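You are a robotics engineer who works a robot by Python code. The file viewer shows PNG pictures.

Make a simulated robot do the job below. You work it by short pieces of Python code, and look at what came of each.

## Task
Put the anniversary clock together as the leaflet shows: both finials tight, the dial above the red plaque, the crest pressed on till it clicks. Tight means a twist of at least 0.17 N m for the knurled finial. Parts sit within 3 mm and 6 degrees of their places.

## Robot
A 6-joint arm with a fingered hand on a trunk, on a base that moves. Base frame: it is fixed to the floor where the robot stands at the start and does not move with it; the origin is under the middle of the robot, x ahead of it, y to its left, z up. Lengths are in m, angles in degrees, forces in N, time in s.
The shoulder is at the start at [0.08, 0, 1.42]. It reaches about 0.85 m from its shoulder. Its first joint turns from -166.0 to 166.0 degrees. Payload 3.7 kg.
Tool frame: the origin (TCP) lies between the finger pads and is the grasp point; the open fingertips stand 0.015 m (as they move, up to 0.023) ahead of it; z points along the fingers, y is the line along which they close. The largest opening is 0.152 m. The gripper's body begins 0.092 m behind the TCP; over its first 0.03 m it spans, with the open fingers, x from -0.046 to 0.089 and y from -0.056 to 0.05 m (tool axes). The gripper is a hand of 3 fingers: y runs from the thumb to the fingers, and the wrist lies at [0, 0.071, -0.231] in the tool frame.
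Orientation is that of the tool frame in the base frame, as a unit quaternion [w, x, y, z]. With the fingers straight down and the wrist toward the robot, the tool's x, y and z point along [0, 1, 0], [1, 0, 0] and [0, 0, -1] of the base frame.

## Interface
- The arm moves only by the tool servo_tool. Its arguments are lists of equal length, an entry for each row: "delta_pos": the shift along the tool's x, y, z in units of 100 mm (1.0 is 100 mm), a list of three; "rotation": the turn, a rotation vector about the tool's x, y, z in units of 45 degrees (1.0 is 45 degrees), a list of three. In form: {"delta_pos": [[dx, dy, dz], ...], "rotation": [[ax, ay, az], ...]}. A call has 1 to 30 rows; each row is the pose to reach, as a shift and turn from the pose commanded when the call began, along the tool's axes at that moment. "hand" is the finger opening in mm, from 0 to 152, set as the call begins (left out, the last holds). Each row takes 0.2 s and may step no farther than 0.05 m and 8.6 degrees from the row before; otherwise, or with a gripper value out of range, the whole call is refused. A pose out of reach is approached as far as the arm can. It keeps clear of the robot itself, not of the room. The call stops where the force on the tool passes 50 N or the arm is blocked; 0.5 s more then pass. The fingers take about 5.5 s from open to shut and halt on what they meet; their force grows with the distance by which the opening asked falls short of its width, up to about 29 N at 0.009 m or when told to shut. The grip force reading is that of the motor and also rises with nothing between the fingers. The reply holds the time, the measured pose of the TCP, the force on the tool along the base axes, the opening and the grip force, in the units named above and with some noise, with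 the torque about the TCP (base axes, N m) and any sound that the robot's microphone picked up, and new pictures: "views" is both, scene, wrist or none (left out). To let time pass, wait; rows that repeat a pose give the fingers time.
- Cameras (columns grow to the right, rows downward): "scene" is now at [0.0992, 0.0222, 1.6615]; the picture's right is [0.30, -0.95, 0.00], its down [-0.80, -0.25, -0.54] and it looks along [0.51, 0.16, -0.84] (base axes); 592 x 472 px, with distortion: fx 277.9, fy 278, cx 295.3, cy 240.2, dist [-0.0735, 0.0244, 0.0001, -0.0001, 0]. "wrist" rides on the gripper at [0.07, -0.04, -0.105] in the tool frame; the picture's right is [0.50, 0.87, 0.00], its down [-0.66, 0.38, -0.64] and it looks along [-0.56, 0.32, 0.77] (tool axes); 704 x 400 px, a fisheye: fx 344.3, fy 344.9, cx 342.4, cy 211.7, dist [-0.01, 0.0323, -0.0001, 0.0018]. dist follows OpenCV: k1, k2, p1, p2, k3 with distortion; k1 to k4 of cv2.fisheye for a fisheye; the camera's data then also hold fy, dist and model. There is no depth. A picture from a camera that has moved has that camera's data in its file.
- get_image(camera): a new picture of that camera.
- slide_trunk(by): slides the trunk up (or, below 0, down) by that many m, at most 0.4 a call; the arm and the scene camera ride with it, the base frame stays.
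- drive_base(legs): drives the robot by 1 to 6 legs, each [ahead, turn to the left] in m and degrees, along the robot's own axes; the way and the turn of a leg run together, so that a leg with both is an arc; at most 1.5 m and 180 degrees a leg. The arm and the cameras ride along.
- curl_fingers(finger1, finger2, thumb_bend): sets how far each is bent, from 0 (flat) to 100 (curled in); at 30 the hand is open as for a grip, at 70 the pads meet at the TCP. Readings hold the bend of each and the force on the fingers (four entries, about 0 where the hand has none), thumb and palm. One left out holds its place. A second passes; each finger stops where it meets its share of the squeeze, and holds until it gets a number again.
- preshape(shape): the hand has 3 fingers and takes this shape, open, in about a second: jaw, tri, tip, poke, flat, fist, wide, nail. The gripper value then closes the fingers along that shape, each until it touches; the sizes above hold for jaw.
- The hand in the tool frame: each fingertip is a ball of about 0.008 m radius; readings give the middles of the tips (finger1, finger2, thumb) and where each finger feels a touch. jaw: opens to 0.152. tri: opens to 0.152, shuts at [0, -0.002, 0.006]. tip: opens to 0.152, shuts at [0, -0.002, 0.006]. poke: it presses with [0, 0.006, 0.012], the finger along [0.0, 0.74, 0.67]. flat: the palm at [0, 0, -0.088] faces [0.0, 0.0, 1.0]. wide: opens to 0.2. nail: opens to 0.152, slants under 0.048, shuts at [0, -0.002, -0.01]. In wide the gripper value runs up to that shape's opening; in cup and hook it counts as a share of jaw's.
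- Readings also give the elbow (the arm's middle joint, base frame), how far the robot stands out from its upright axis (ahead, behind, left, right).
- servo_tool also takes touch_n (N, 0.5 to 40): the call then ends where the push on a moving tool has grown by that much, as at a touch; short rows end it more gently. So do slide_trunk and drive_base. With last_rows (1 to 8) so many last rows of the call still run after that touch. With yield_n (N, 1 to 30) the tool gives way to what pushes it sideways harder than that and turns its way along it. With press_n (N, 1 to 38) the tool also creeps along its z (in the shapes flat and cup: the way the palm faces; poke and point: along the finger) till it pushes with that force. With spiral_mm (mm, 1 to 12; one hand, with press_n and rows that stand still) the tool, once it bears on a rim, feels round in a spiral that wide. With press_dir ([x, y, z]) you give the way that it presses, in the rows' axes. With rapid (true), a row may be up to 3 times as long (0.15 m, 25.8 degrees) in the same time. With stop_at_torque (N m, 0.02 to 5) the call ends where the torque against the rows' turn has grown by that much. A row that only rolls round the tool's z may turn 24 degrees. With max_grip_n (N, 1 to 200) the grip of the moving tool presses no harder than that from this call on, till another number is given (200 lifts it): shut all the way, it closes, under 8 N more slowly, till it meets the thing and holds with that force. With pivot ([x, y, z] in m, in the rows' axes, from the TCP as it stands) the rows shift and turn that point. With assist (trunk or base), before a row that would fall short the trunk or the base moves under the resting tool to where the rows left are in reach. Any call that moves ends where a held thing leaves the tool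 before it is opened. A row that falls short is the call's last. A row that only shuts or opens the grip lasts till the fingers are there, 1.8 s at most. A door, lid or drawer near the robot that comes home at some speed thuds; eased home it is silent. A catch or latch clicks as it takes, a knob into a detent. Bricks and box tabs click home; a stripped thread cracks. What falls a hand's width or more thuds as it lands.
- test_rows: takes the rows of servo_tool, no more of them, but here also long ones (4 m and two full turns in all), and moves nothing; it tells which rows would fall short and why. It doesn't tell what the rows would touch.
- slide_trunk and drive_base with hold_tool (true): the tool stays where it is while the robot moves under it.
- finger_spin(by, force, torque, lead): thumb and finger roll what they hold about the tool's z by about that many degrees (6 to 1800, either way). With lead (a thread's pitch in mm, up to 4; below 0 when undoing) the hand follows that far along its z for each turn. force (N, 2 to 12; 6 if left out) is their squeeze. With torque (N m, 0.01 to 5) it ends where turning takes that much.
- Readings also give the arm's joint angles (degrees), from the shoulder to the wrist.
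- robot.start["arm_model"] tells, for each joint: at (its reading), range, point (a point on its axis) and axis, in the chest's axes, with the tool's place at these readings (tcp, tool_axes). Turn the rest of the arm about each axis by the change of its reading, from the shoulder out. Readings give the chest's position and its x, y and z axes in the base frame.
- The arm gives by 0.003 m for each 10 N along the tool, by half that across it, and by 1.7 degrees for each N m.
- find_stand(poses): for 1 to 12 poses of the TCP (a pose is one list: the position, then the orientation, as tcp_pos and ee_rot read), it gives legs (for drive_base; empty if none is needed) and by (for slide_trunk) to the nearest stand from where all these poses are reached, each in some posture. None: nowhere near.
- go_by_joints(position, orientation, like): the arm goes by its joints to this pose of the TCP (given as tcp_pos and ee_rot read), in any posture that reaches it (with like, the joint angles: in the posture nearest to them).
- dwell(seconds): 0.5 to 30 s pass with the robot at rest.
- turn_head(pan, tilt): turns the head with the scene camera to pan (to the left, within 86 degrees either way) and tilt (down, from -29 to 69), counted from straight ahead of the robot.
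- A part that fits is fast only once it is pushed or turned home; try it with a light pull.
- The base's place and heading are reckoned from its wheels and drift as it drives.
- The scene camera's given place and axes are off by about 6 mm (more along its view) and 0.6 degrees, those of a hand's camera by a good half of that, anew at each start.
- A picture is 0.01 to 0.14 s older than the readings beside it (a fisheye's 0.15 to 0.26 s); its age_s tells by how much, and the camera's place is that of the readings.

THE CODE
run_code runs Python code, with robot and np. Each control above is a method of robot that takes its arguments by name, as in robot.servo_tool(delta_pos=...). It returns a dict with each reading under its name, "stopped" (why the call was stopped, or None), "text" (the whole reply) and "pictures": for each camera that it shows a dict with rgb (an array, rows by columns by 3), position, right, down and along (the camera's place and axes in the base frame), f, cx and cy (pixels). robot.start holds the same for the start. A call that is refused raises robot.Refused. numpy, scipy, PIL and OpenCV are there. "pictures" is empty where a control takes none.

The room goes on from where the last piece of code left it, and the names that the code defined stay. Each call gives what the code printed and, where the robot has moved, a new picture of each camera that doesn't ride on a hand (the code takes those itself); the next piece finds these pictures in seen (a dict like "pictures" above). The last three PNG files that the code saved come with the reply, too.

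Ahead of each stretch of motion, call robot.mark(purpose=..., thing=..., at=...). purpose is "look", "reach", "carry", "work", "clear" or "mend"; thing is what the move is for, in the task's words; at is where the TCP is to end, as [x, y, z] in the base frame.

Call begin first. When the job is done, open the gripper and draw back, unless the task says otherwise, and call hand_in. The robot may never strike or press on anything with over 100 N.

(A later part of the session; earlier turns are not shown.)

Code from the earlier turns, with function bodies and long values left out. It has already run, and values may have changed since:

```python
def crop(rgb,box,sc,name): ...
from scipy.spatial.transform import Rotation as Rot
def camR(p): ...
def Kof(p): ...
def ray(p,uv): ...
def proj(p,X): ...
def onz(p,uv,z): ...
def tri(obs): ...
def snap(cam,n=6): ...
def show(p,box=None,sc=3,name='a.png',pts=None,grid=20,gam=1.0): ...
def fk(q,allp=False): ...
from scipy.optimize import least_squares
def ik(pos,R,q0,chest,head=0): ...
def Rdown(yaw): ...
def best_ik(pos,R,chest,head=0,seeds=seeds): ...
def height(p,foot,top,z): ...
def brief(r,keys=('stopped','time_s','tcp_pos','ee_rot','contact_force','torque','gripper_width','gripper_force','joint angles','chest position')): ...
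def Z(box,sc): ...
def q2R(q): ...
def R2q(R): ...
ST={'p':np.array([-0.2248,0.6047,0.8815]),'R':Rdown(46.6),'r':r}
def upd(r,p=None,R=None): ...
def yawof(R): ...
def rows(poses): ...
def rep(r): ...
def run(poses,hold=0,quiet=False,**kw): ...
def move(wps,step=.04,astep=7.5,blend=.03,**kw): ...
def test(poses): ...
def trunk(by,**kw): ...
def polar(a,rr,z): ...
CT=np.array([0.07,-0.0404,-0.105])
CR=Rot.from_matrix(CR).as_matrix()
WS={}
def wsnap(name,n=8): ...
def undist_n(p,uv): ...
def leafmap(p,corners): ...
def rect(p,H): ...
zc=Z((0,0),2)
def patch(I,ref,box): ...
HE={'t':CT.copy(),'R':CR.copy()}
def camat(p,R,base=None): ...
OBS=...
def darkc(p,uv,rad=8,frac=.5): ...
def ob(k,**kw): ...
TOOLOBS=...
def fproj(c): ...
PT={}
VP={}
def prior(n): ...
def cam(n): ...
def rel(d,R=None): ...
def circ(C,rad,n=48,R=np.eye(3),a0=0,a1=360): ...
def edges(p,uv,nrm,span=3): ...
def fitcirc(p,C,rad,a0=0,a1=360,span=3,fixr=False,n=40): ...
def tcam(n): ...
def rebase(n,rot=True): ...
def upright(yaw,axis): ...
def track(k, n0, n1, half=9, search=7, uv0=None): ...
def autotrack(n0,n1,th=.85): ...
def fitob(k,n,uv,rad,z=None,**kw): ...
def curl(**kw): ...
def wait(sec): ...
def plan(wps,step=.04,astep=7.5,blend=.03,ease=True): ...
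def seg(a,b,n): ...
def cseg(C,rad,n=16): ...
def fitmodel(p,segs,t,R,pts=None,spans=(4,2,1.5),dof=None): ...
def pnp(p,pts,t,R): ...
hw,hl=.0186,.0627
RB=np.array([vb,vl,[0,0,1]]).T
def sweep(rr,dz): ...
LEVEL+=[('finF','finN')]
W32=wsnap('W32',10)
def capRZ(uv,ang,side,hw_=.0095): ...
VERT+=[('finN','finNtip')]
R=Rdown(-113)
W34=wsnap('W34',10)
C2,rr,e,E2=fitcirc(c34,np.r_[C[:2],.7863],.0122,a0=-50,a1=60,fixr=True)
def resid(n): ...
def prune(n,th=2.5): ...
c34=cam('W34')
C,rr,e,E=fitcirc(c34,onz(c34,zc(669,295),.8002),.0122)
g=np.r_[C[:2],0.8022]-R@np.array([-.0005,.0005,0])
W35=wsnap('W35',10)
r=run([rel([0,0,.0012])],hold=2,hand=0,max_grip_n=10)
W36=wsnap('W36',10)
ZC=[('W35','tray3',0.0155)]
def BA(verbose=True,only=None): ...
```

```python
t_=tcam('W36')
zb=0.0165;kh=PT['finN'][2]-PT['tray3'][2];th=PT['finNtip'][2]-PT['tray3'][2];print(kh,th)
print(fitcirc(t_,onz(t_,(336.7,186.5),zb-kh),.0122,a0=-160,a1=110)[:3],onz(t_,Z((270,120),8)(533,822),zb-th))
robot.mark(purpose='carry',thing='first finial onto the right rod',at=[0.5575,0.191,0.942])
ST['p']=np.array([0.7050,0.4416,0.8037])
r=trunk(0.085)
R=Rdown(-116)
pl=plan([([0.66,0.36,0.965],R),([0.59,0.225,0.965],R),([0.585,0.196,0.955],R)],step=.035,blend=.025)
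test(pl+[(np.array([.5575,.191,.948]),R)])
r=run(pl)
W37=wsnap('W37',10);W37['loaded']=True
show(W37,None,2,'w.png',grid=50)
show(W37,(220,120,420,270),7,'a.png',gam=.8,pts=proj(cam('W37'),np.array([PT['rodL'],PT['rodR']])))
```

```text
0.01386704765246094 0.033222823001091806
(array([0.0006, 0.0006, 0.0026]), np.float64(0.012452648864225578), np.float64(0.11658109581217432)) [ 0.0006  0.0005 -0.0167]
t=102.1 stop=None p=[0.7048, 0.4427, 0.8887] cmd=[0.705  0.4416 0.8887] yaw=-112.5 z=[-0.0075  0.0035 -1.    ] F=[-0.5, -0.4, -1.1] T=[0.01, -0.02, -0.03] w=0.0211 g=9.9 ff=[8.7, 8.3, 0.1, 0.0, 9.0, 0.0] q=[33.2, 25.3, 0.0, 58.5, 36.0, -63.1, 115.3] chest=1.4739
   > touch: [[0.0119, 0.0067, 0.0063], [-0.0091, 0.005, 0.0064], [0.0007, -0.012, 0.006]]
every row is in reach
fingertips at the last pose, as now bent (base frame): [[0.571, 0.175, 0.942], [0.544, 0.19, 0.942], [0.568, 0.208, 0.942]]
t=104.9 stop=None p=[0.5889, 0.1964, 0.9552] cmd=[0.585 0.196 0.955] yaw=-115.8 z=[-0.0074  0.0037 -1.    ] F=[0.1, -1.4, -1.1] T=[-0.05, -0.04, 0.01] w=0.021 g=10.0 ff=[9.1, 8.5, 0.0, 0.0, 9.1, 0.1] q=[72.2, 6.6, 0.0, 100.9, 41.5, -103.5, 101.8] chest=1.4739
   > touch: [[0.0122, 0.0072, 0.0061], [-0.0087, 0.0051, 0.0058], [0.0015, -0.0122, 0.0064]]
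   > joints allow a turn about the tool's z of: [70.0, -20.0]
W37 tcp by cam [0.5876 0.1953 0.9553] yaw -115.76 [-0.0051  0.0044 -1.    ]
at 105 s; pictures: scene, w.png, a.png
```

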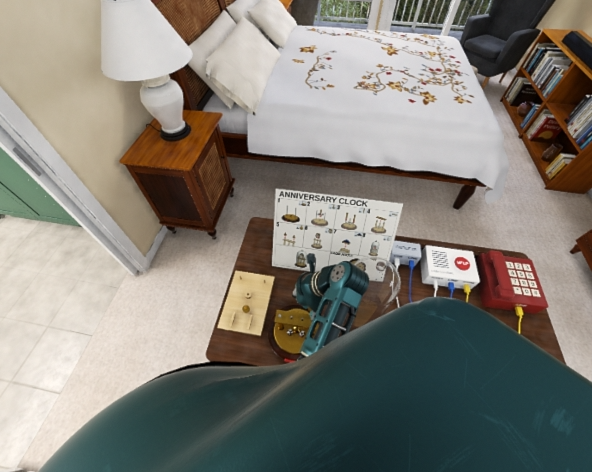

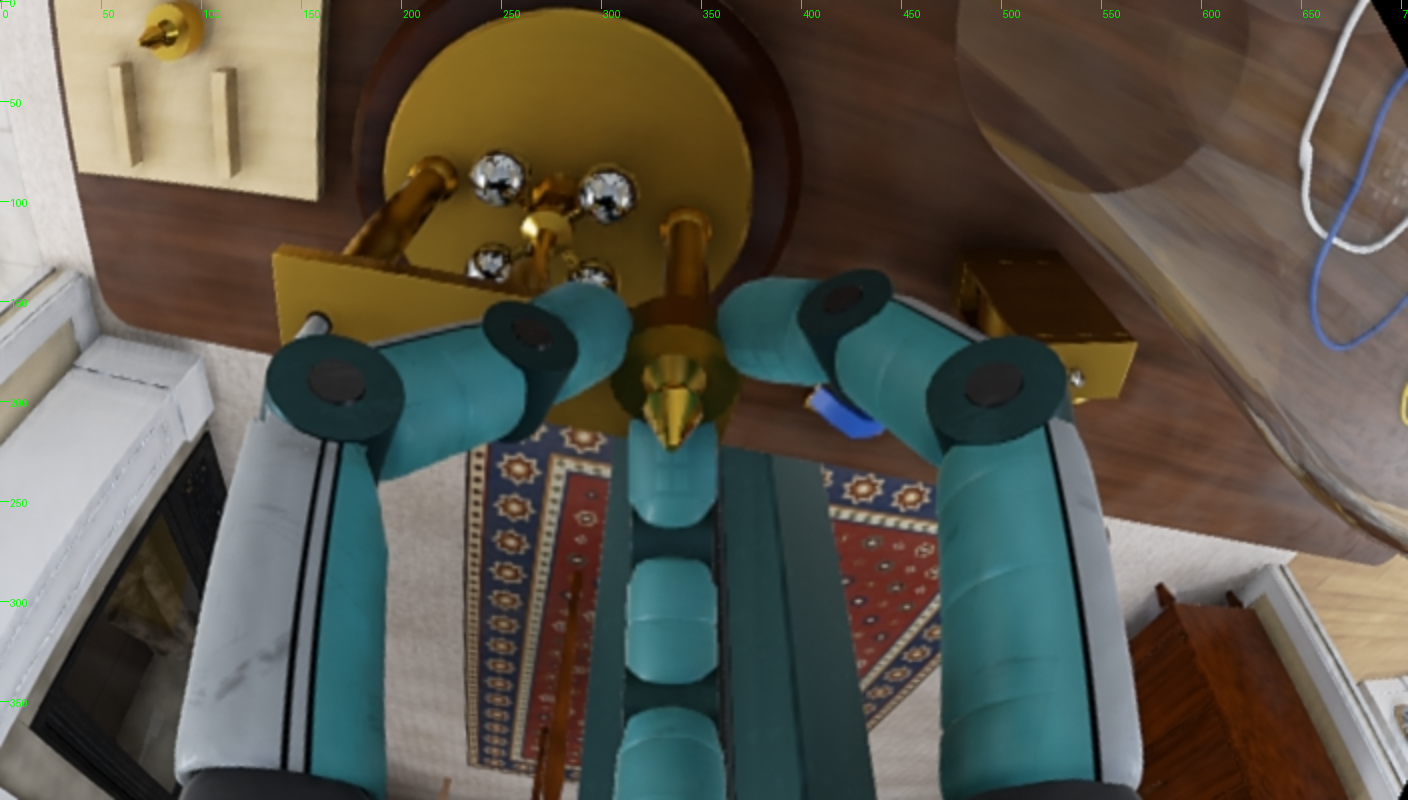

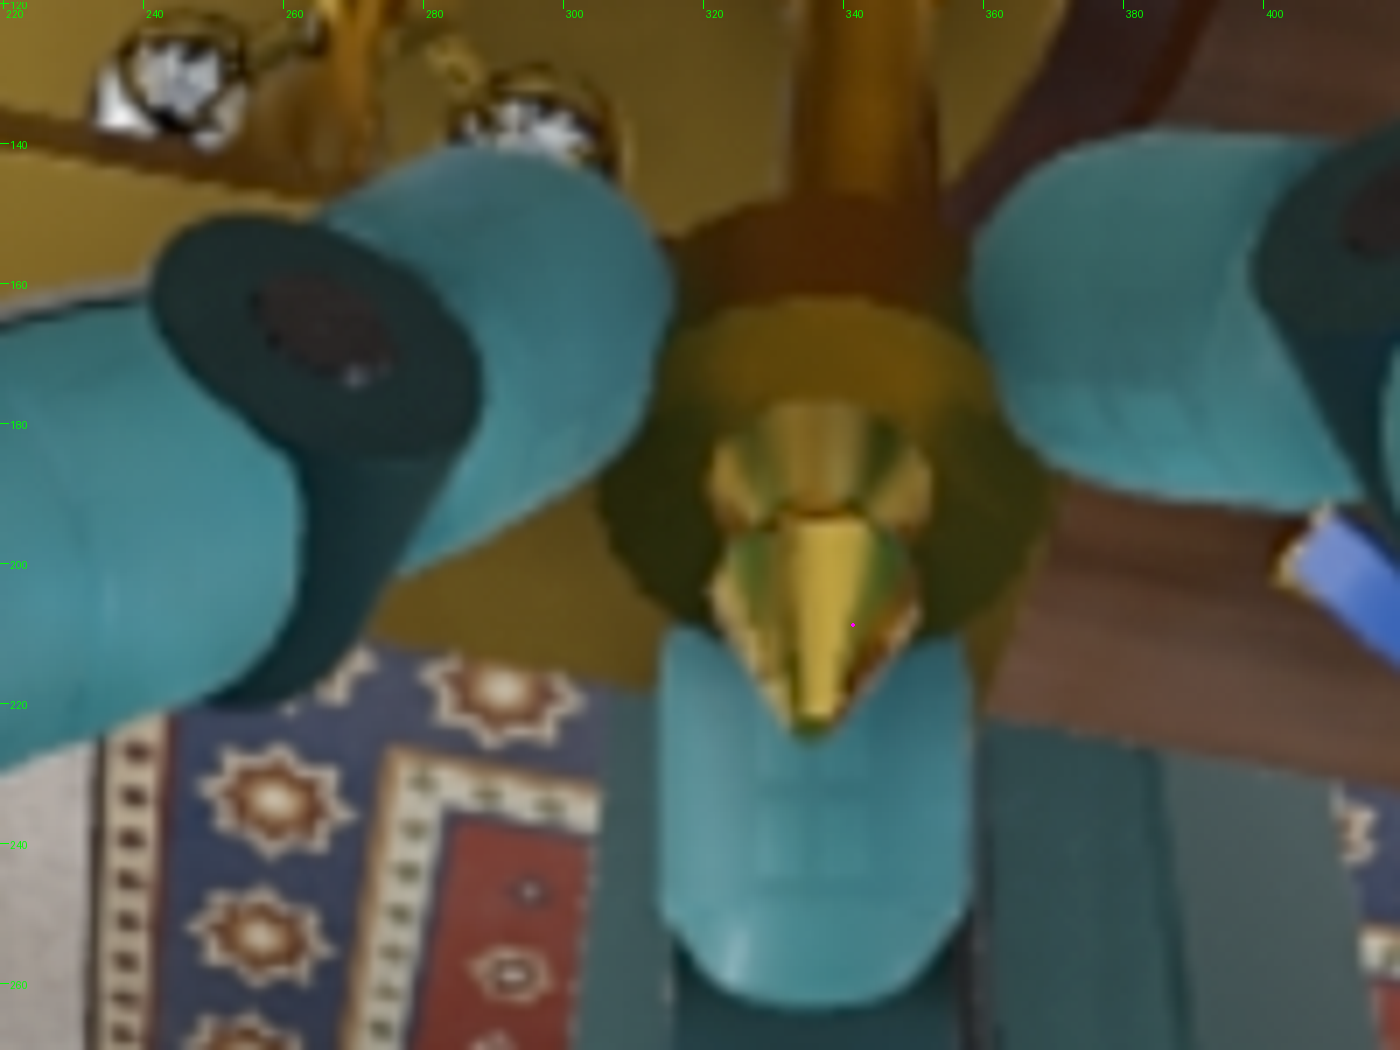

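```python
show(W32,(160,130,510,240),4,'a.png',pts=[zc(341,309),zc(1001,310),zc(393,442),zc(951,447),zc(407,421),zc(930,425)])
ob('qBL',W32=zc(341,309),W37=zc(272,253));ob('qBR',W32=zc(1001,310));ob('qFL',W32=zc(393,442));ob('qFR',W32=zc(951,447),W37=Z((220,120),7)(985,716))
ob('rodL',W32=zc(407,421));ob('rodR',W32=zc(930,425));ob('tray1',W32=zc(121,256));ob('tray2',W32=zc(383,224));ob('movTBR',W32=zc(1351,222),W37=zc(1138,342));ob('movTFR',W32=zc(1333,288),W37=zc(1118,398));ob('movTFL',W32=zc(1221,313))
ob('tray1',W37=zc(77,173));ob('tray2',W37=zc(317,201));ob('movBBR',W37=zc(1056,252),W32=zc(1226,128))
LEVEL+=[('qBL','qFR'),('qBL','qBR'),('qBL','qFL')]
fitob('disc','W37',proj(cam('W37'),PT['disc']),.0735,a0=-100,a1=80)
BA(only=['W32','W37','rodL','rodR','qBL','qFR','disc']);resid('W32');resid('W37')
def finpose(n,tipuv):
    t_=tcam(n);C=fitcirc(t_,[0,0,zb-kh],.0124,a0=-70,a1=10,fixr=True,span=4)[0]
    B=fitcirc(t_,[0,0,zb-.0018],.0124,a0=-70,a1=10,fixr=True,span=4)[0]
    T=onz(t_,tipuv,zb-th);print('bottom',B,'disc',C,'tip',T);return B,C,T
finpose('W36',Z((270,120),8)(533,822));B,C,T=finpose('W37',Z((220,120),7)(812,728))
```

```text
disc W37 [0.5645 0.2397 0.8091] 0.07401 0.08 [280.3  98.7]
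HE [ 0.04  2.84  1.07 -0.28  0.15 -0.21] sd [0.65 0.45 0.51 0.08 0.08 0.08] rms 0.39
W32 [0.5666 0.2386 0.9199] -cmd(mm) [-0.6 -0.3 -1.1] [-0.61  1.03 -0.41  0.11  0.15 -0.06]
W37 [0.5875 0.1959 0.9542] -cmd(mm) [ 2.5 -0.1 -0.8] [-0.02  0.62 -1.04 -0.08 -0.21  0.05]
rodR [0.5578 0.1904 0.9286] maxres 0.4
rodL [0.5746 0.2887 0.9286] maxres 1.4
disc [0.566  0.2399 0.8092] maxres 0.4
qBL [0.5939 0.3003 0.9145] maxres 0.3
qFR [0.5358 0.1795 0.9145] maxres 3.6
rodR [-0.2 -0.1]; tray1 [-0.4  0.2]; tray2 [1.3 0.3]; movTFL [-0.1  0.4]; movBBR [-1.  0.]; rodL [-0.2  0.2]; movTBR [0.2 0.7]; movTFR [0.1 0. ]; qBL [-0.2 -0. ]; qFR [ 0.4 -1.6]; 
tray1 [ 0.4 -0.5]; tray2 [ 0.2 -0.1]; movBBR [ 0.  -0.8]; movTBR [-0.5  0.1]; movTFR [ 0.4 -0.8]; disc [ 0.1 -0.3]; qBL [0.3 0.1]; qFR [-0.9  3.6]; 
bottom [0.0006 0.0005 0.0147] disc [0.0008 0.0002 0.0026] tip [ 0.0009  0.0003 -0.0167]
bottom [0.0001 0.0008 0.0147] disc [0.0005 0.0004 0.0026] tip [ 0.0003  0.0004 -0.0167]
at 105 s; pictures: a.png
```

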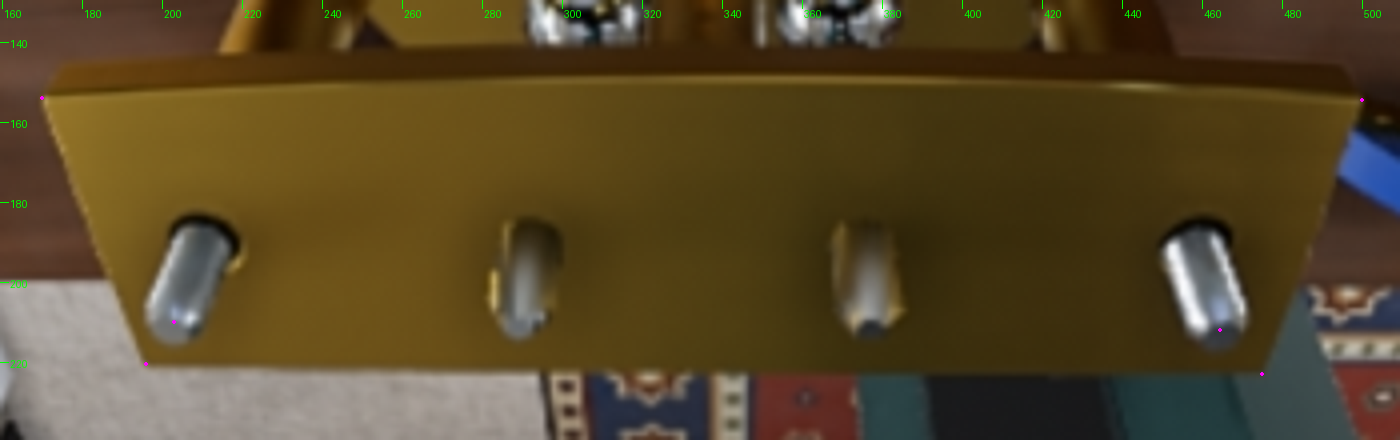

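```python
del OBS['qFR']['W37'];del PT['qFR']
ob('rodL',W32=(203.2,212.2));ob('rodR',W32=(464.2,213.5))
BA(only=['W32','W37','rodL','rodR','qBL','disc']);resid('W32');resid('W37')
print([onz(cam('W32'),OBS[k]['W32'],.919) for k in('qBL','qBR','qFL','qFR')])
B,C,T=finpose('W37',Z((220,120),7)(812,728))
bot=np.r_[(B+C)[:2]/2,zb]
rebase('W37');R=Rdown(-116)
r=move([(PT['rodR']+[0,0,.008]-R@bot,R),(PT['rodR']+[0,0,.003]-R@bot,R)],step=.012,blend=.003)
W38=wsnap('W38',12);W38['loaded']=True
autotrack('W37','W38')
show(W38,None,2,'w.png',grid=50)
```

```text
HE [ 0.03  2.93  1.11 -0.29  0.12 -0.19] sd [0.64 0.44 0.51 0.08 0.08 0.08] rms 0.35
W32 [0.5668 0.2387 0.9197] -cmd(mm) [-0.4 -0.3 -1.3] [-0.38  1.1  -0.59  0.09  0.3  -0.09]
W37 [0.5879 0.1956 0.9539] -cmd(mm) [ 2.9 -0.4 -1.1] [ 0.34  0.27 -1.39 -0.   -0.08  0.03]
rodR [0.5577 0.1905 0.9288] maxres 0.5
rodL [0.5744 0.2888 0.9289] maxres 1.7
disc [0.5659 0.2399 0.8092] maxres 0.4
qBL [0.5953 0.2985 0.9164] maxres 0.1
rodR [ 0.  -0.4]; tray1 [-0.6  0.4]; tray2 [1.2 0.4]; movTFL [-0.1  0.4]; movBBR [-1.  -0.2]; rodL [-0.2 -0.3]; movTBR [0.3 0.7]; movTFR [ 0.1 -0. ]; qBL [-0.1 -0. ]; 
tray1 [ 0.3 -0.3]; tray2 [-0.   0.1]; movBBR [ 0.1 -0.6]; movTBR [-0.6  0.5]; movTFR [ 0.3 -0.4]; disc [-0.2 -0. ]; qBL [0.1 0.1]; 
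[array([0.5968, 0.2965, 0.919 ]), array([0.5762, 0.1752, 0.919 ]), array([0.5612, 0.3023, 0.919 ]), array([0.54  , 0.1815, 0.919 ])]
bottom [0.0001 0.0009 0.0147] disc [0.0004 0.0004 0.0026] tip [ 0.0002  0.0004 -0.0167]
t=106.6 stop=None p=[0.5577, 0.1912, 0.9498] cmd=[0.5577 0.1912 0.9483] yaw=-115.8 z=[-0.0028 -0.0035 -1.    ] F=[0.8, -0.3, 0.1] T=[-0.01, -0.01, 0.04] w=0.021 g=10.1 ff=[9.0, 8.6, 0.1, 0.0, 9.0, 0.1] q=[75.3, 2.3, 0.0, 105.1, 41.4, -105.2, 99.2] chest=1.4739
   > touch: [[0.0119, 0.0071, 0.0066], [-0.0099, 0.0051, 0.006], [0.0005, -0.0118, 0.0061]]
   > joints allow a turn about the tool's z of: [70.0, -10.0]
W38 tcp by cam [0.5572 0.1888 0.9489] yaw -115.65 [-0.0045 -0.0043 -1.    ]
[('tray1', 0.99), ('tray2', 0.96), ('movBBR', 0.98), ('movTBR', 0.95), ('movTFR', 0.94), ('qBL', 0.89)]
at 107 s; pictures: scene, w.png
```

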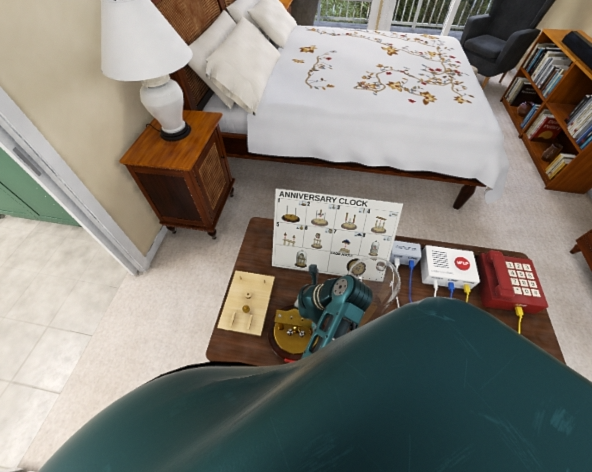

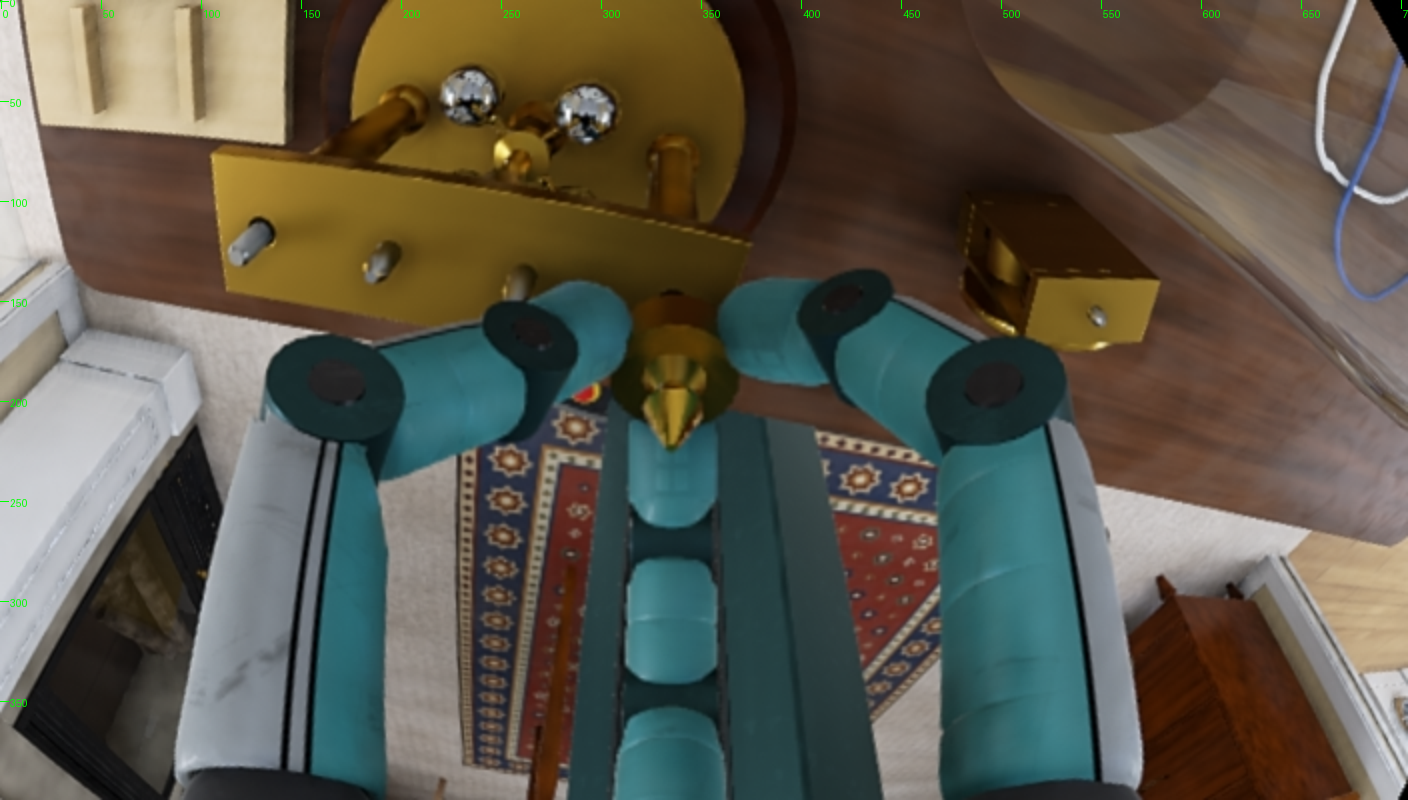

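```python
ob('qBL',W38=zc(211,152));ob('qBR',W38=zc(753,243));ob('qFL',W38=zc(227,291));ob('rodL',W38=zc(237,258))
BA(only=['W37','W38','rodL','rodR','qBL','qBR','qFL']);resid('W38')
B,C,T=finpose('W38',Z((220,120),7)(812,728));bot=np.r_[(B+C)[:2]/2,zb]
p_,R_=VP['W38'];err=p_+R_@bot-PT['rodR'];print(err*1e3)
show(W38,(95,60,395,230),4.5,'a.png',pts=proj(cam('W38'),np.r_[circ(PT['rodL'],.0022,12),circ(PT['rodR'],.0022,12),circ(np.r_[PT['rodR'][:2],PT['qBL'][2]],.0036,16),[PT[k] for k in('qBL','qBR','qFL')]]),gam=.8)
```

```text
HE [ 0.33  2.78  1.04 -0.32  0.12 -0.19] sd [0.63 0.43 0.5  0.08 0.08 0.08] rms 0.35
W37 [0.5879 0.1955 0.954 ] -cmd(mm) [ 2.9 -0.5 -1. ] [ 0.35  0.16 -1.31 -0.01 -0.07  0.03]
W38 [0.5576 0.1896 0.948 ] -cmd(mm) [-0.1 -1.7 -0.3] [ 0.34  0.72 -0.93 -0.04  0.01 -0.09]
rodR [0.5578 0.1903 0.9289] maxres 0.6
rodL [0.5744 0.2887 0.929 ] maxres 1.8
qBL [0.5954 0.2988 0.916 ] maxres 0.3
qBR [0.5742 0.1734 0.9161] maxres 0.3
qFL [0.5582 0.305  0.916 ] maxres 0.4
tray1 [-0.1 -0.3]; tray2 [-0.   0.4]; movBBR [-0.3  0. ]; rodL [ 0.  -0.5]; movTBR [0.2 0.2]; movTFR [ 0.1 -0.3]; qBL [0.  0.3]; qBR [-0.3  0.3]; qFL [ 0.2 -0.4]; 
bottom [0.0003 0.0007 0.0147] disc [0.0006 0.0003 0.0026] tip [ 0.0004  0.0003 -0.0167]
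[-0.0813 -1.4762  2.5829]
at 107 s; pictures: a.png
```

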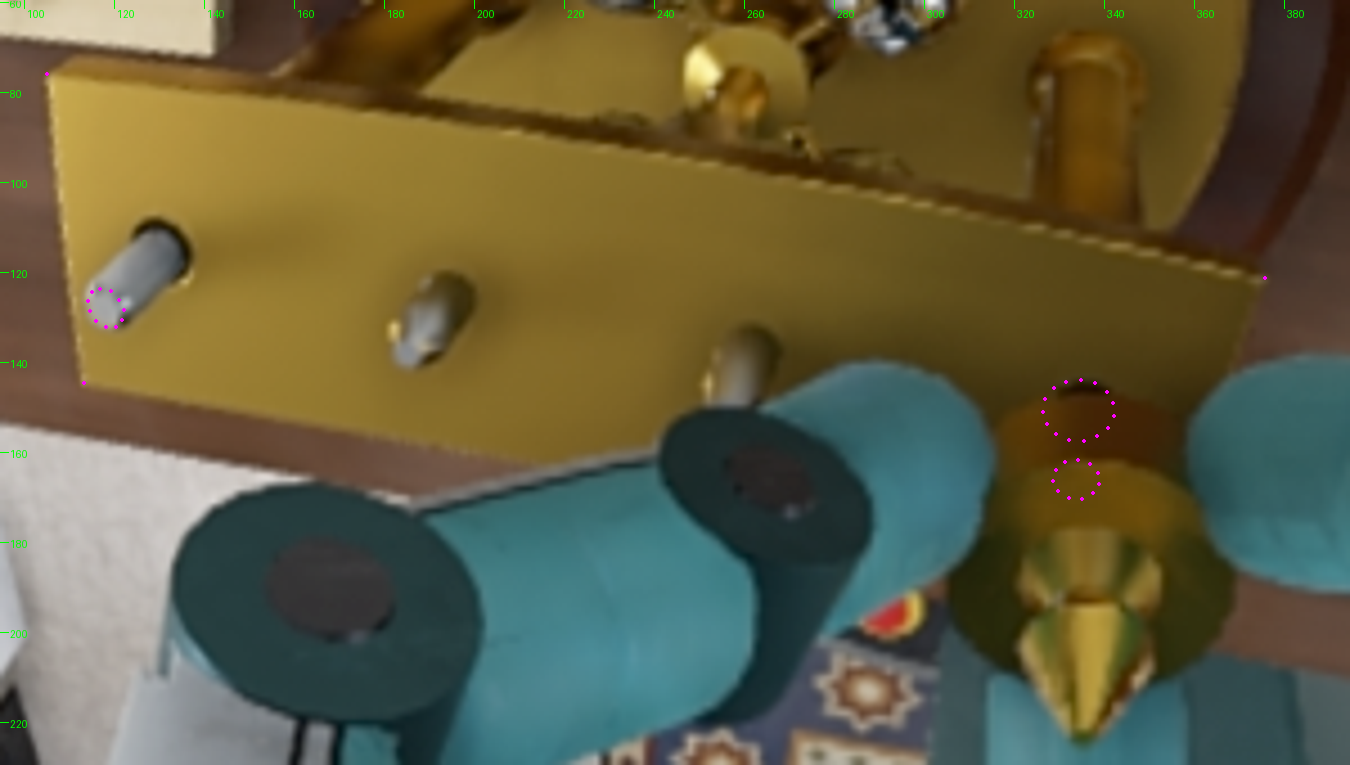

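```python
QL=[seg([hw,-.06,0],[hw,.06,0],24),seg([-hw,.02,0],[-hw,.06,0],10),seg([-.017,hl,0],[.017,hl,0],10),seg([.008,-hl,0],[.017,-hl,0],5)]
qt,qR,e,uv=fitmodel(cam('W38'),QL,np.r_[(PT['rodL']+PT['rodR'])[:2]/2,.917],RB,dof=[1,1,1,0,0,1]);print('plate',qt,e)
rebase('W38');p0=ST['p'].copy();Rk=ST['R'].copy()
zs=np.r_[.0005,np.arange(.0015,.0156,.001)]
r=run([(p0+[.0001,.0013,-z],Rk) for z in zs],touch_n=3)
W39=wsnap('W39',12);W39['loaded']=True
autotrack('W38','W39');BA(only=['W39']);print('finial bottom',VP['W39'][0]+VP['W39'][1]@bot,'rod',PT['rodR'])
show(W39,(95,60,415,260),4.3,'a.png',gam=.8)
```

```text
plate [0.5673 0.2385 0.9183] 0.19184003372271846
t=109.9 stop=stopped in row 14: the force on the tool changed by as much as was asked; the commanded pose now lies on the row's line, as far along as the tool got p=[0.5561, 0.194, 0.9373] cmd=[0.5561 0.194  0.9373] yaw=-115.9 z=[-0.0048 -0.003  -1.    ] F=[-1.2, -2.0, -2.6] T=[-0.02, 0.04, 0.03] w=0.0207 g=9.5 ff=[8.5, 9.2, 0.0, 0.0, 8.8, 0.1] q=[75.0, 1.7, 0.0, 103.3, 40.9, -103.3, 97.8] chest=1.474
   > touch: [[0.0119, 0.0069, 0.0065], [-0.0102, 0.0048, 0.006], [-0.0003, -0.0123, 0.0063]]
   > joints allow a turn about the tool's z of: [70.0, -20.0]
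   > stopped in row 14: the force on the tool changed by as much as was asked; the commanded pose now lies on the row's line, as far along as the tool got
W39 tcp by cam [0.5564 0.1916 0.9365] yaw -115.79 [-0.0054 -0.0039 -1.    ]
[('tray1', 1.0), ('tray2', 0.97), ('movBBR', 0.95), ('movTBR', 0.99), ('movTFR', 0.98), ('qBL', 0.9)]
HE [ 0.18  2.8   1.07 -0.31  0.14 -0.19] sd [0.61 0.42 0.49 0.08 0.08 0.08] rms 0.35
W39 [0.5555 0.1912 0.9364] -cmd(mm) [-0.6 -2.8 -0.9] [-0.95 -0.38 -0.02 -0.01 -0.15  0.07]
finial bottom [0.5556 0.1905 0.9199] rod [0.5578 0.1904 0.9289]
at 110 s; pictures: scene, a.png
```

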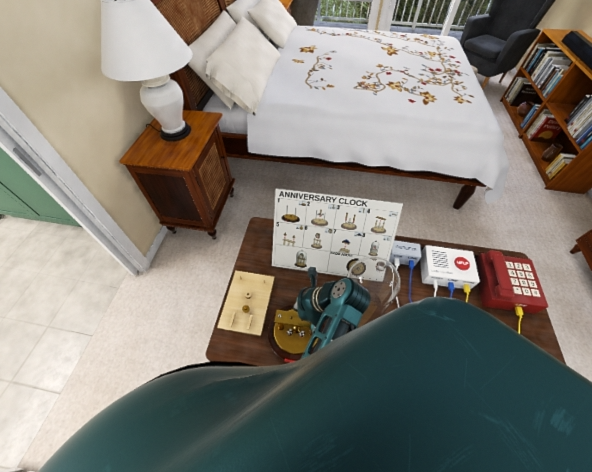

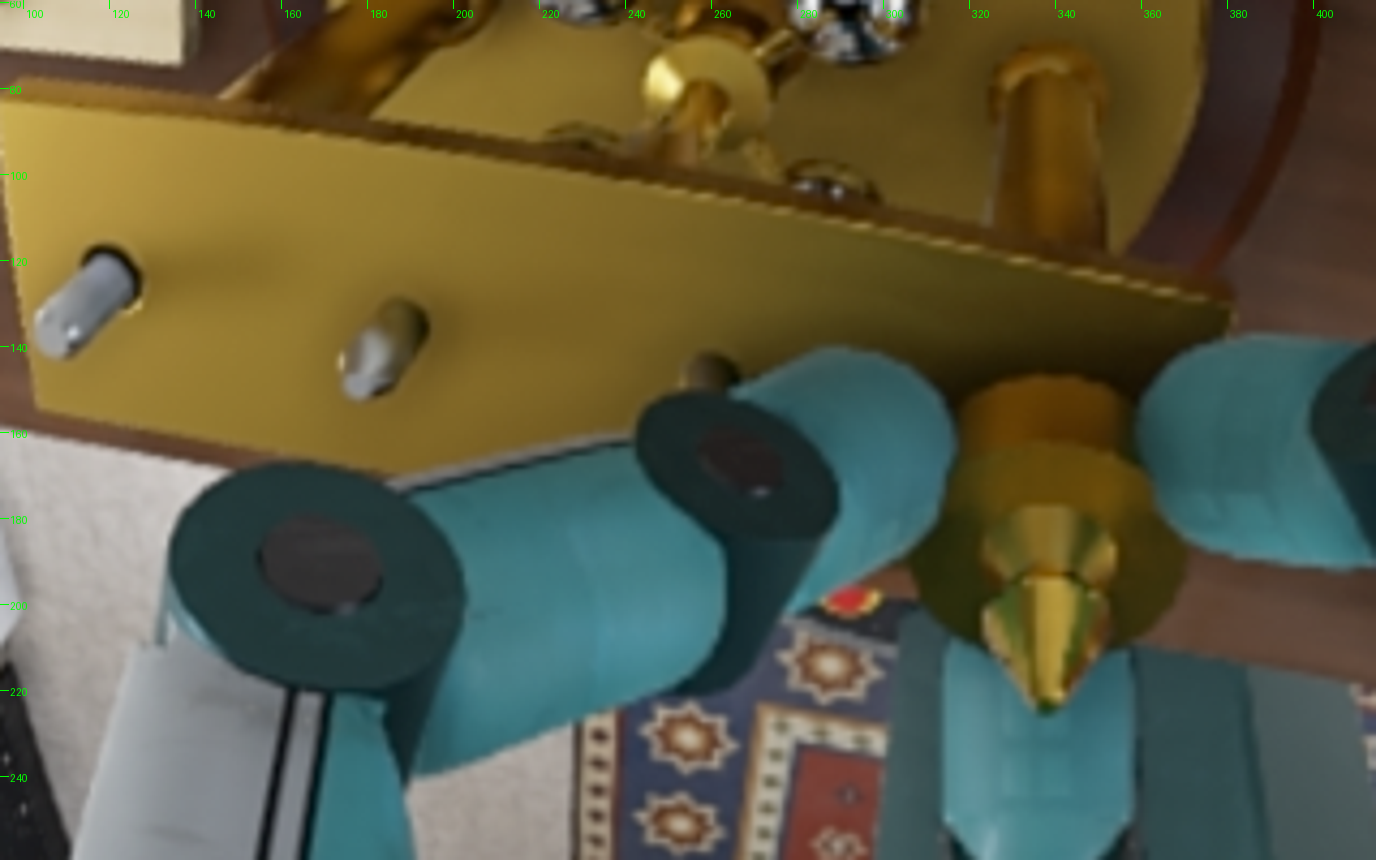

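```python
ST['p']=VP['W39'][0].copy();ST['R']=Rk
robot.mark(purpose='work',thing='screw the first finial tight',at=[0.5565,0.191,0.936])
def Rz(a): return Rot.from_euler('z',a,degrees=True).as_matrix()
def turn(angs,d=(0,0,0),**kw):
    p0=ST['p'].copy();R0_=ST['R'].copy();n=len(angs)
    r=run([(p0+np.array(d)*(i+1)/n,Rz(-a)@R0_) for i,a in enumerate(angs)],**kw)
    if r['stopped'] is None: ST['R']=Rz(-angs[-1])@R0_
    else: ST['R']=Rz(yawof(q2R(r['ee_rot']))-yawof(R0_))@R0_
    return r
r=turn([4,12,22,32,42,52,60,65,66],press_n=2,stop_at_torque=0.15)
W40=wsnap('W40',8);W40['loaded']=True
show(W40,None,2,'w.png',grid=50)
```

```text
t=112.2 stop=None p=[0.5575, 0.1927, 0.9371] cmd=[0.5575 0.1927 0.9371] yaw=178.4 z=[ 0.0001  0.0057 -1.    ] F=[-0.4, 0.1, 2.1] T=[-0.01, 0.0, 0.02] w=0.0215 g=10.4 ff=[8.6, 8.5, 0.0, 0.0, 10.1, 0.1] q=[66.4, -8.7, 0.0, 113.9, 12.8, -67.2, 161.2] chest=1.4747
   > touch: [[0.012, 0.0068, 0.0049], [-0.0094, 0.0053, 0.0055], [0.001, -0.0121, 0.0063]]
   > joints allow a turn about the tool's z of: [0.0, -80.0]
W40 tcp by cam [0.5582 0.1916 0.9363] yaw 178.36 [-0.0008  0.0062 -1.    ]
at 112 s; pictures: scene, w.png
```

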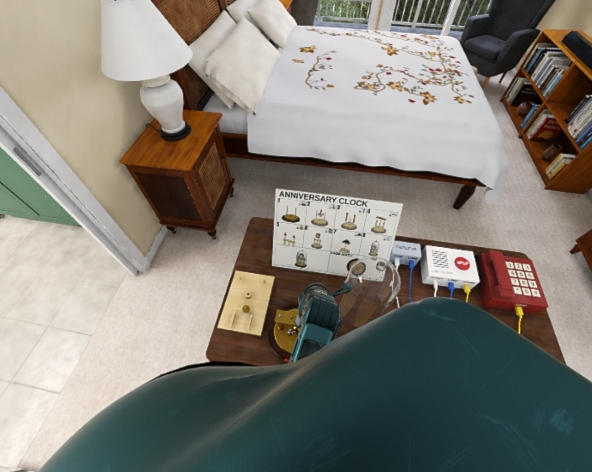

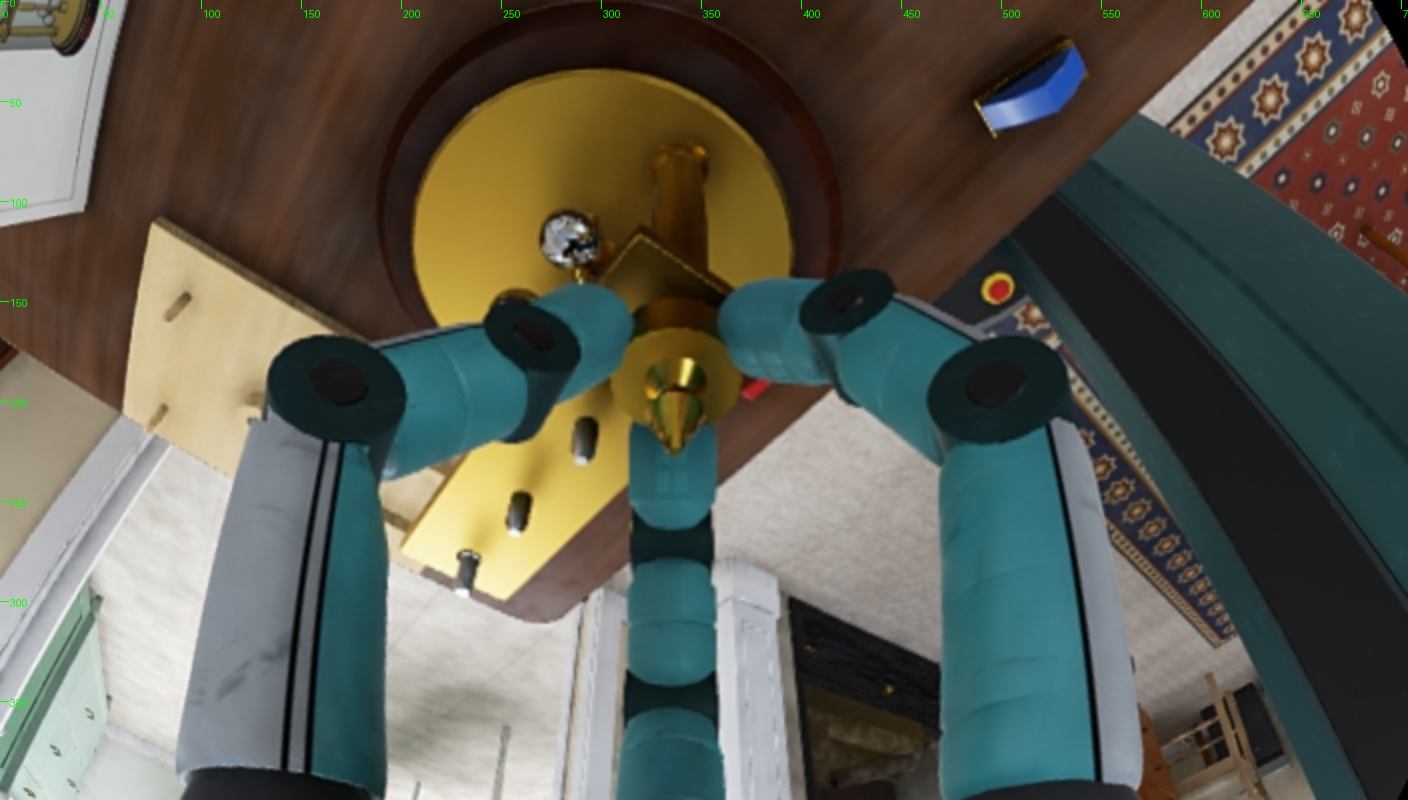

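```python
def short(r,tag):
    print(tag,'t',r['time_s'],'p',r['tcp_pos'],'yaw %.1f'%yawof(q2R(r['ee_rot'])),'F',r['contact_force'],'T',r['torque'],'w',r['gripper_width'],'ff',r['finger forces'],r['stopped'] or '',[l for l in r['text'].split('\n') if 'sound' in l or 'heard' in l])
def back(a,dz=0,hand=30):
    r=turn([0]+list(-a*np.array([.15,.45,.75,.95,1])),d=(0,0,dz),hand=hand,quiet=True);short(r,'back');return r
def fwd(a,dz=0,tq=.12,grip=10,prof=(.07,.22,.39,.56,.73,.89,.98,1)):
    r=turn([0,0]+list(a*np.array(prof)),d=(0,0,dz),hand=0,max_grip_n=grip,stop_at_torque=tq,quiet=True);short(r,'fwd');return r
r=back(66,dz=.0006)
W41=wsnap('W41',8);W41['loaded']=True
r=fwd(66,dz=-.00015)
if r['stopped'] is None:
    r=back(66)
W42=wsnap('W42',8);W42['loaded']=True
show(W41,(230,100,430,250),6,'a.png',gam=.8);show(W42,(230,100,430,250),6,'b.png',gam=.8)
```

```text
back t 114.3 p [0.5583, 0.1937, 0.9354] yaw -115.9 F [0.1, 0.7, 0.1] T [-0.02, -0.03, -0.02] w 0.0306 ff [0.1, 0.0, 0.1, 0.0, 0.1, 0.0]  []
W41 tcp by cam [0.5581 0.1927 0.9354] yaw -115.92 [ 0.002   0.0009 -1.    ]
fwd t 117.5 p [0.5589, 0.1928, 0.9355] yaw 178.2 F [3.0, 0.5, -0.3] T [0.0, -0.02, 0.02] w 0.0209 ff [8.2, 8.8, 0.0, 0.1, 8.5, 0.0]  []
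back t 119.8 p [0.5583, 0.1923, 0.9352] yaw -115.4 F [0.2, -1.0, -0.4] T [0.0, 0.0, 0.0] w 0.0295 ff [0.0, 0.0, 0.0, 0.1, 0.1, 0.0]  []
W42 tcp by cam [0.5579 0.1925 0.9362] yaw -115.55 [ 0.0033 -0.005  -1.    ]
at 120 s; pictures: scene, a.png, b.png
```

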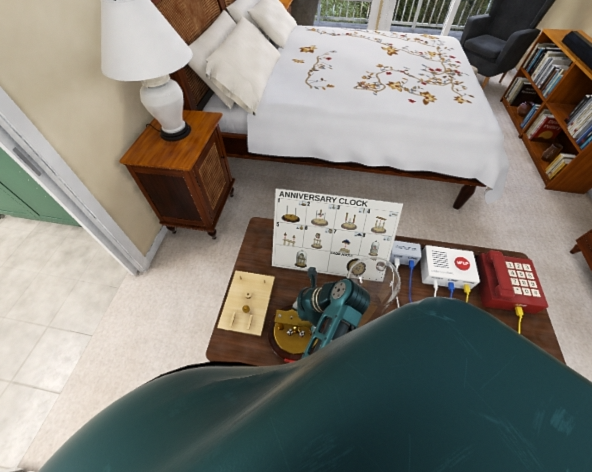

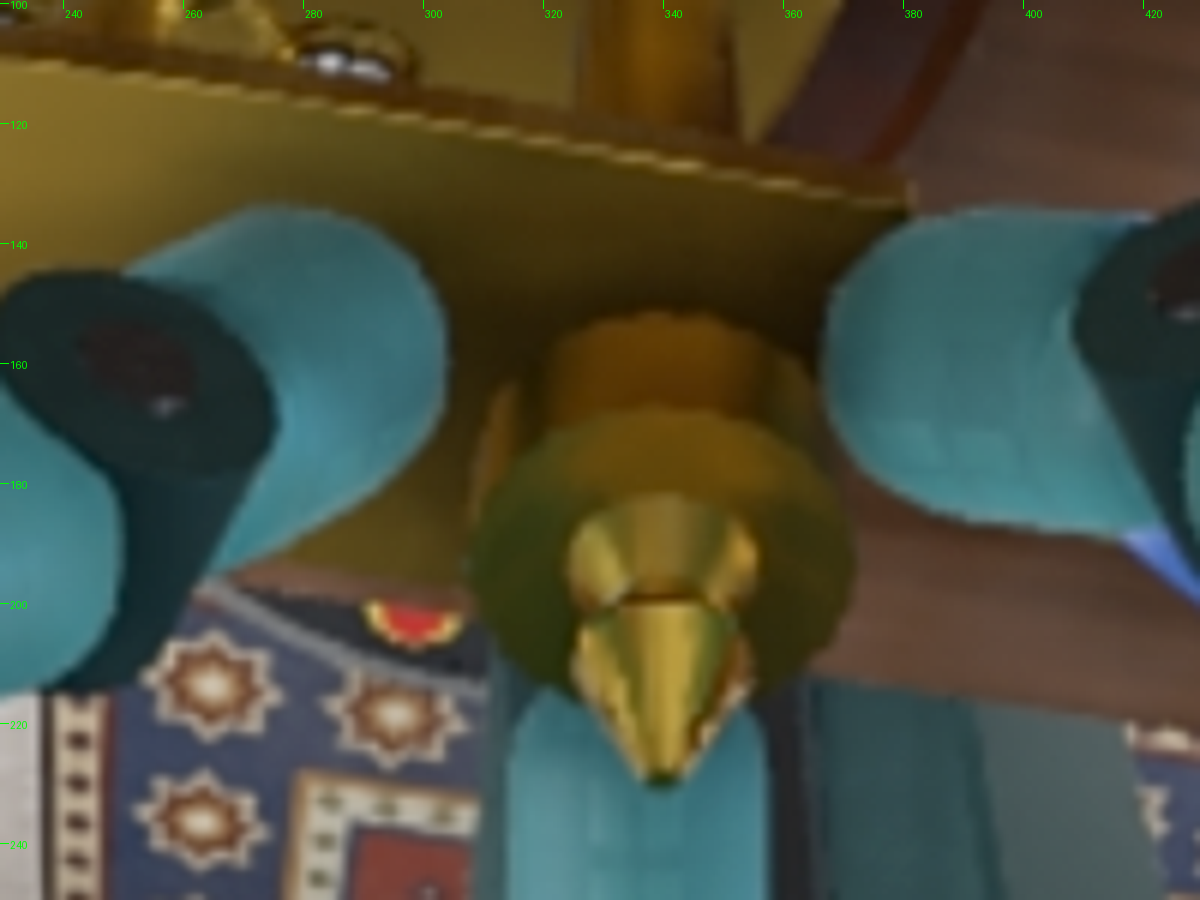

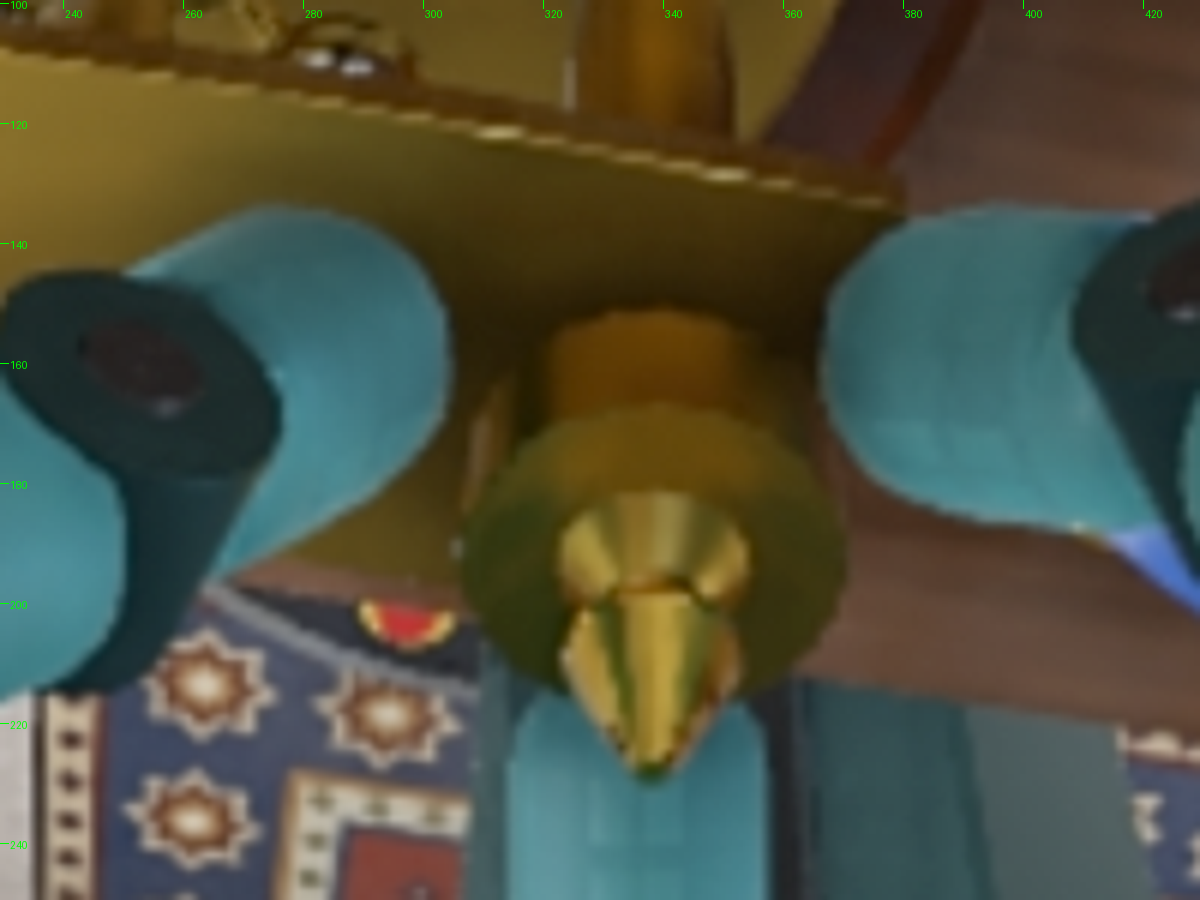

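```python
r=turn([0,0]+list(66*np.array((.07,.22,.39,.56,.73,.89,.98,1))),d=(0,-.0007,0),hand=0,max_grip_n=10,stop_at_torque=.12,quiet=True);short(r,'fwd')
nst=3
for i in range(3):
    if r['stopped'] or abs(r['torque'][2])>.08 or np.hypot(*r['contact_force'][:2])>6: break
    r=back(66,dz=.0007 if i==0 else 0)
    W43=wsnap('W43',8);W43['loaded']=True
    r=fwd(66);nst+=1
print(nst)
show(W43,(230,100,430,250),6,'a.png',gam=.8)
```

```text
fwd t 122.8 p [0.5577, 0.1915, 0.9349] yaw 178.2 F [1.6, 0.2, 0.5] T [0.03, -0.01, 0.02] w 0.0211 ff [7.7, 8.2, 0.1, 0.0, 8.5, 0.0]  []
back t 125.1 p [0.5575, 0.1941, 0.9375] yaw -115.7 F [0.3, 0.6, -0.4] T [-0.02, 0.01, 0.01] w 0.0294 ff [0.0, 0.0, 0.0, 0.0, 0.0, 0.0]  []
W43 tcp by cam [0.5586 0.191  0.9369] yaw -115.69 [ 0.0037  0.0018 -1.    ]
fwd t 128.2 p [0.5593, 0.1913, 0.9367] yaw 178.3 F [3.0, 0.1, 0.4] T [-0.01, -0.01, 0.02] w 0.021 ff [7.6, 7.9, 0.0, 0.0, 9.1, 0.0]  []
back t 130.5 p [0.5575, 0.1925, 0.9352] yaw -115.8 F [1.1, 0.0, 0.3] T [0.0, -0.01, 0.0] w 0.0292 ff [0.0, 0.1, 0.0, 0.0, 0.1, 0.1]  []
W43 tcp by cam [0.557  0.192  0.9366] yaw -115.61 [-0.003 -0.004 -1.   ]
fwd t 133.6 p [0.558, 0.1922, 0.9361] yaw 178.2 F [2.2, -0.5, -0.1] T [0.02, -0.02, 0.02] w 0.0208 ff [7.8, 8.6, 0.0, 0.0, 8.3, 0.0]  []
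back t 135.9 p [0.5573, 0.1925, 0.9382] yaw -115.7 F [-1.0, -1.3, 0.5] T [-0.01, -0.01, 0.01] w 0.0291 ff [0.0, 0.1, 0.0, 0.0, 0.0, 0.1]  []
W43 tcp by cam [0.5575 0.1921 0.9369] yaw -115.65 [ 0.0048 -0.0046 -1.    ]
fwd t 138.8 p [0.5583, 0.1917, 0.9374] yaw 178.4 F [-1.3, -1.6, 0.4] T [-0.04, -0.03, 0.01] w 0.0196 ff [10.3, 7.6, 0.0, 0.0, 9.5, 0.0]  []
6
at 139 s; pictures: scene, a.png
```

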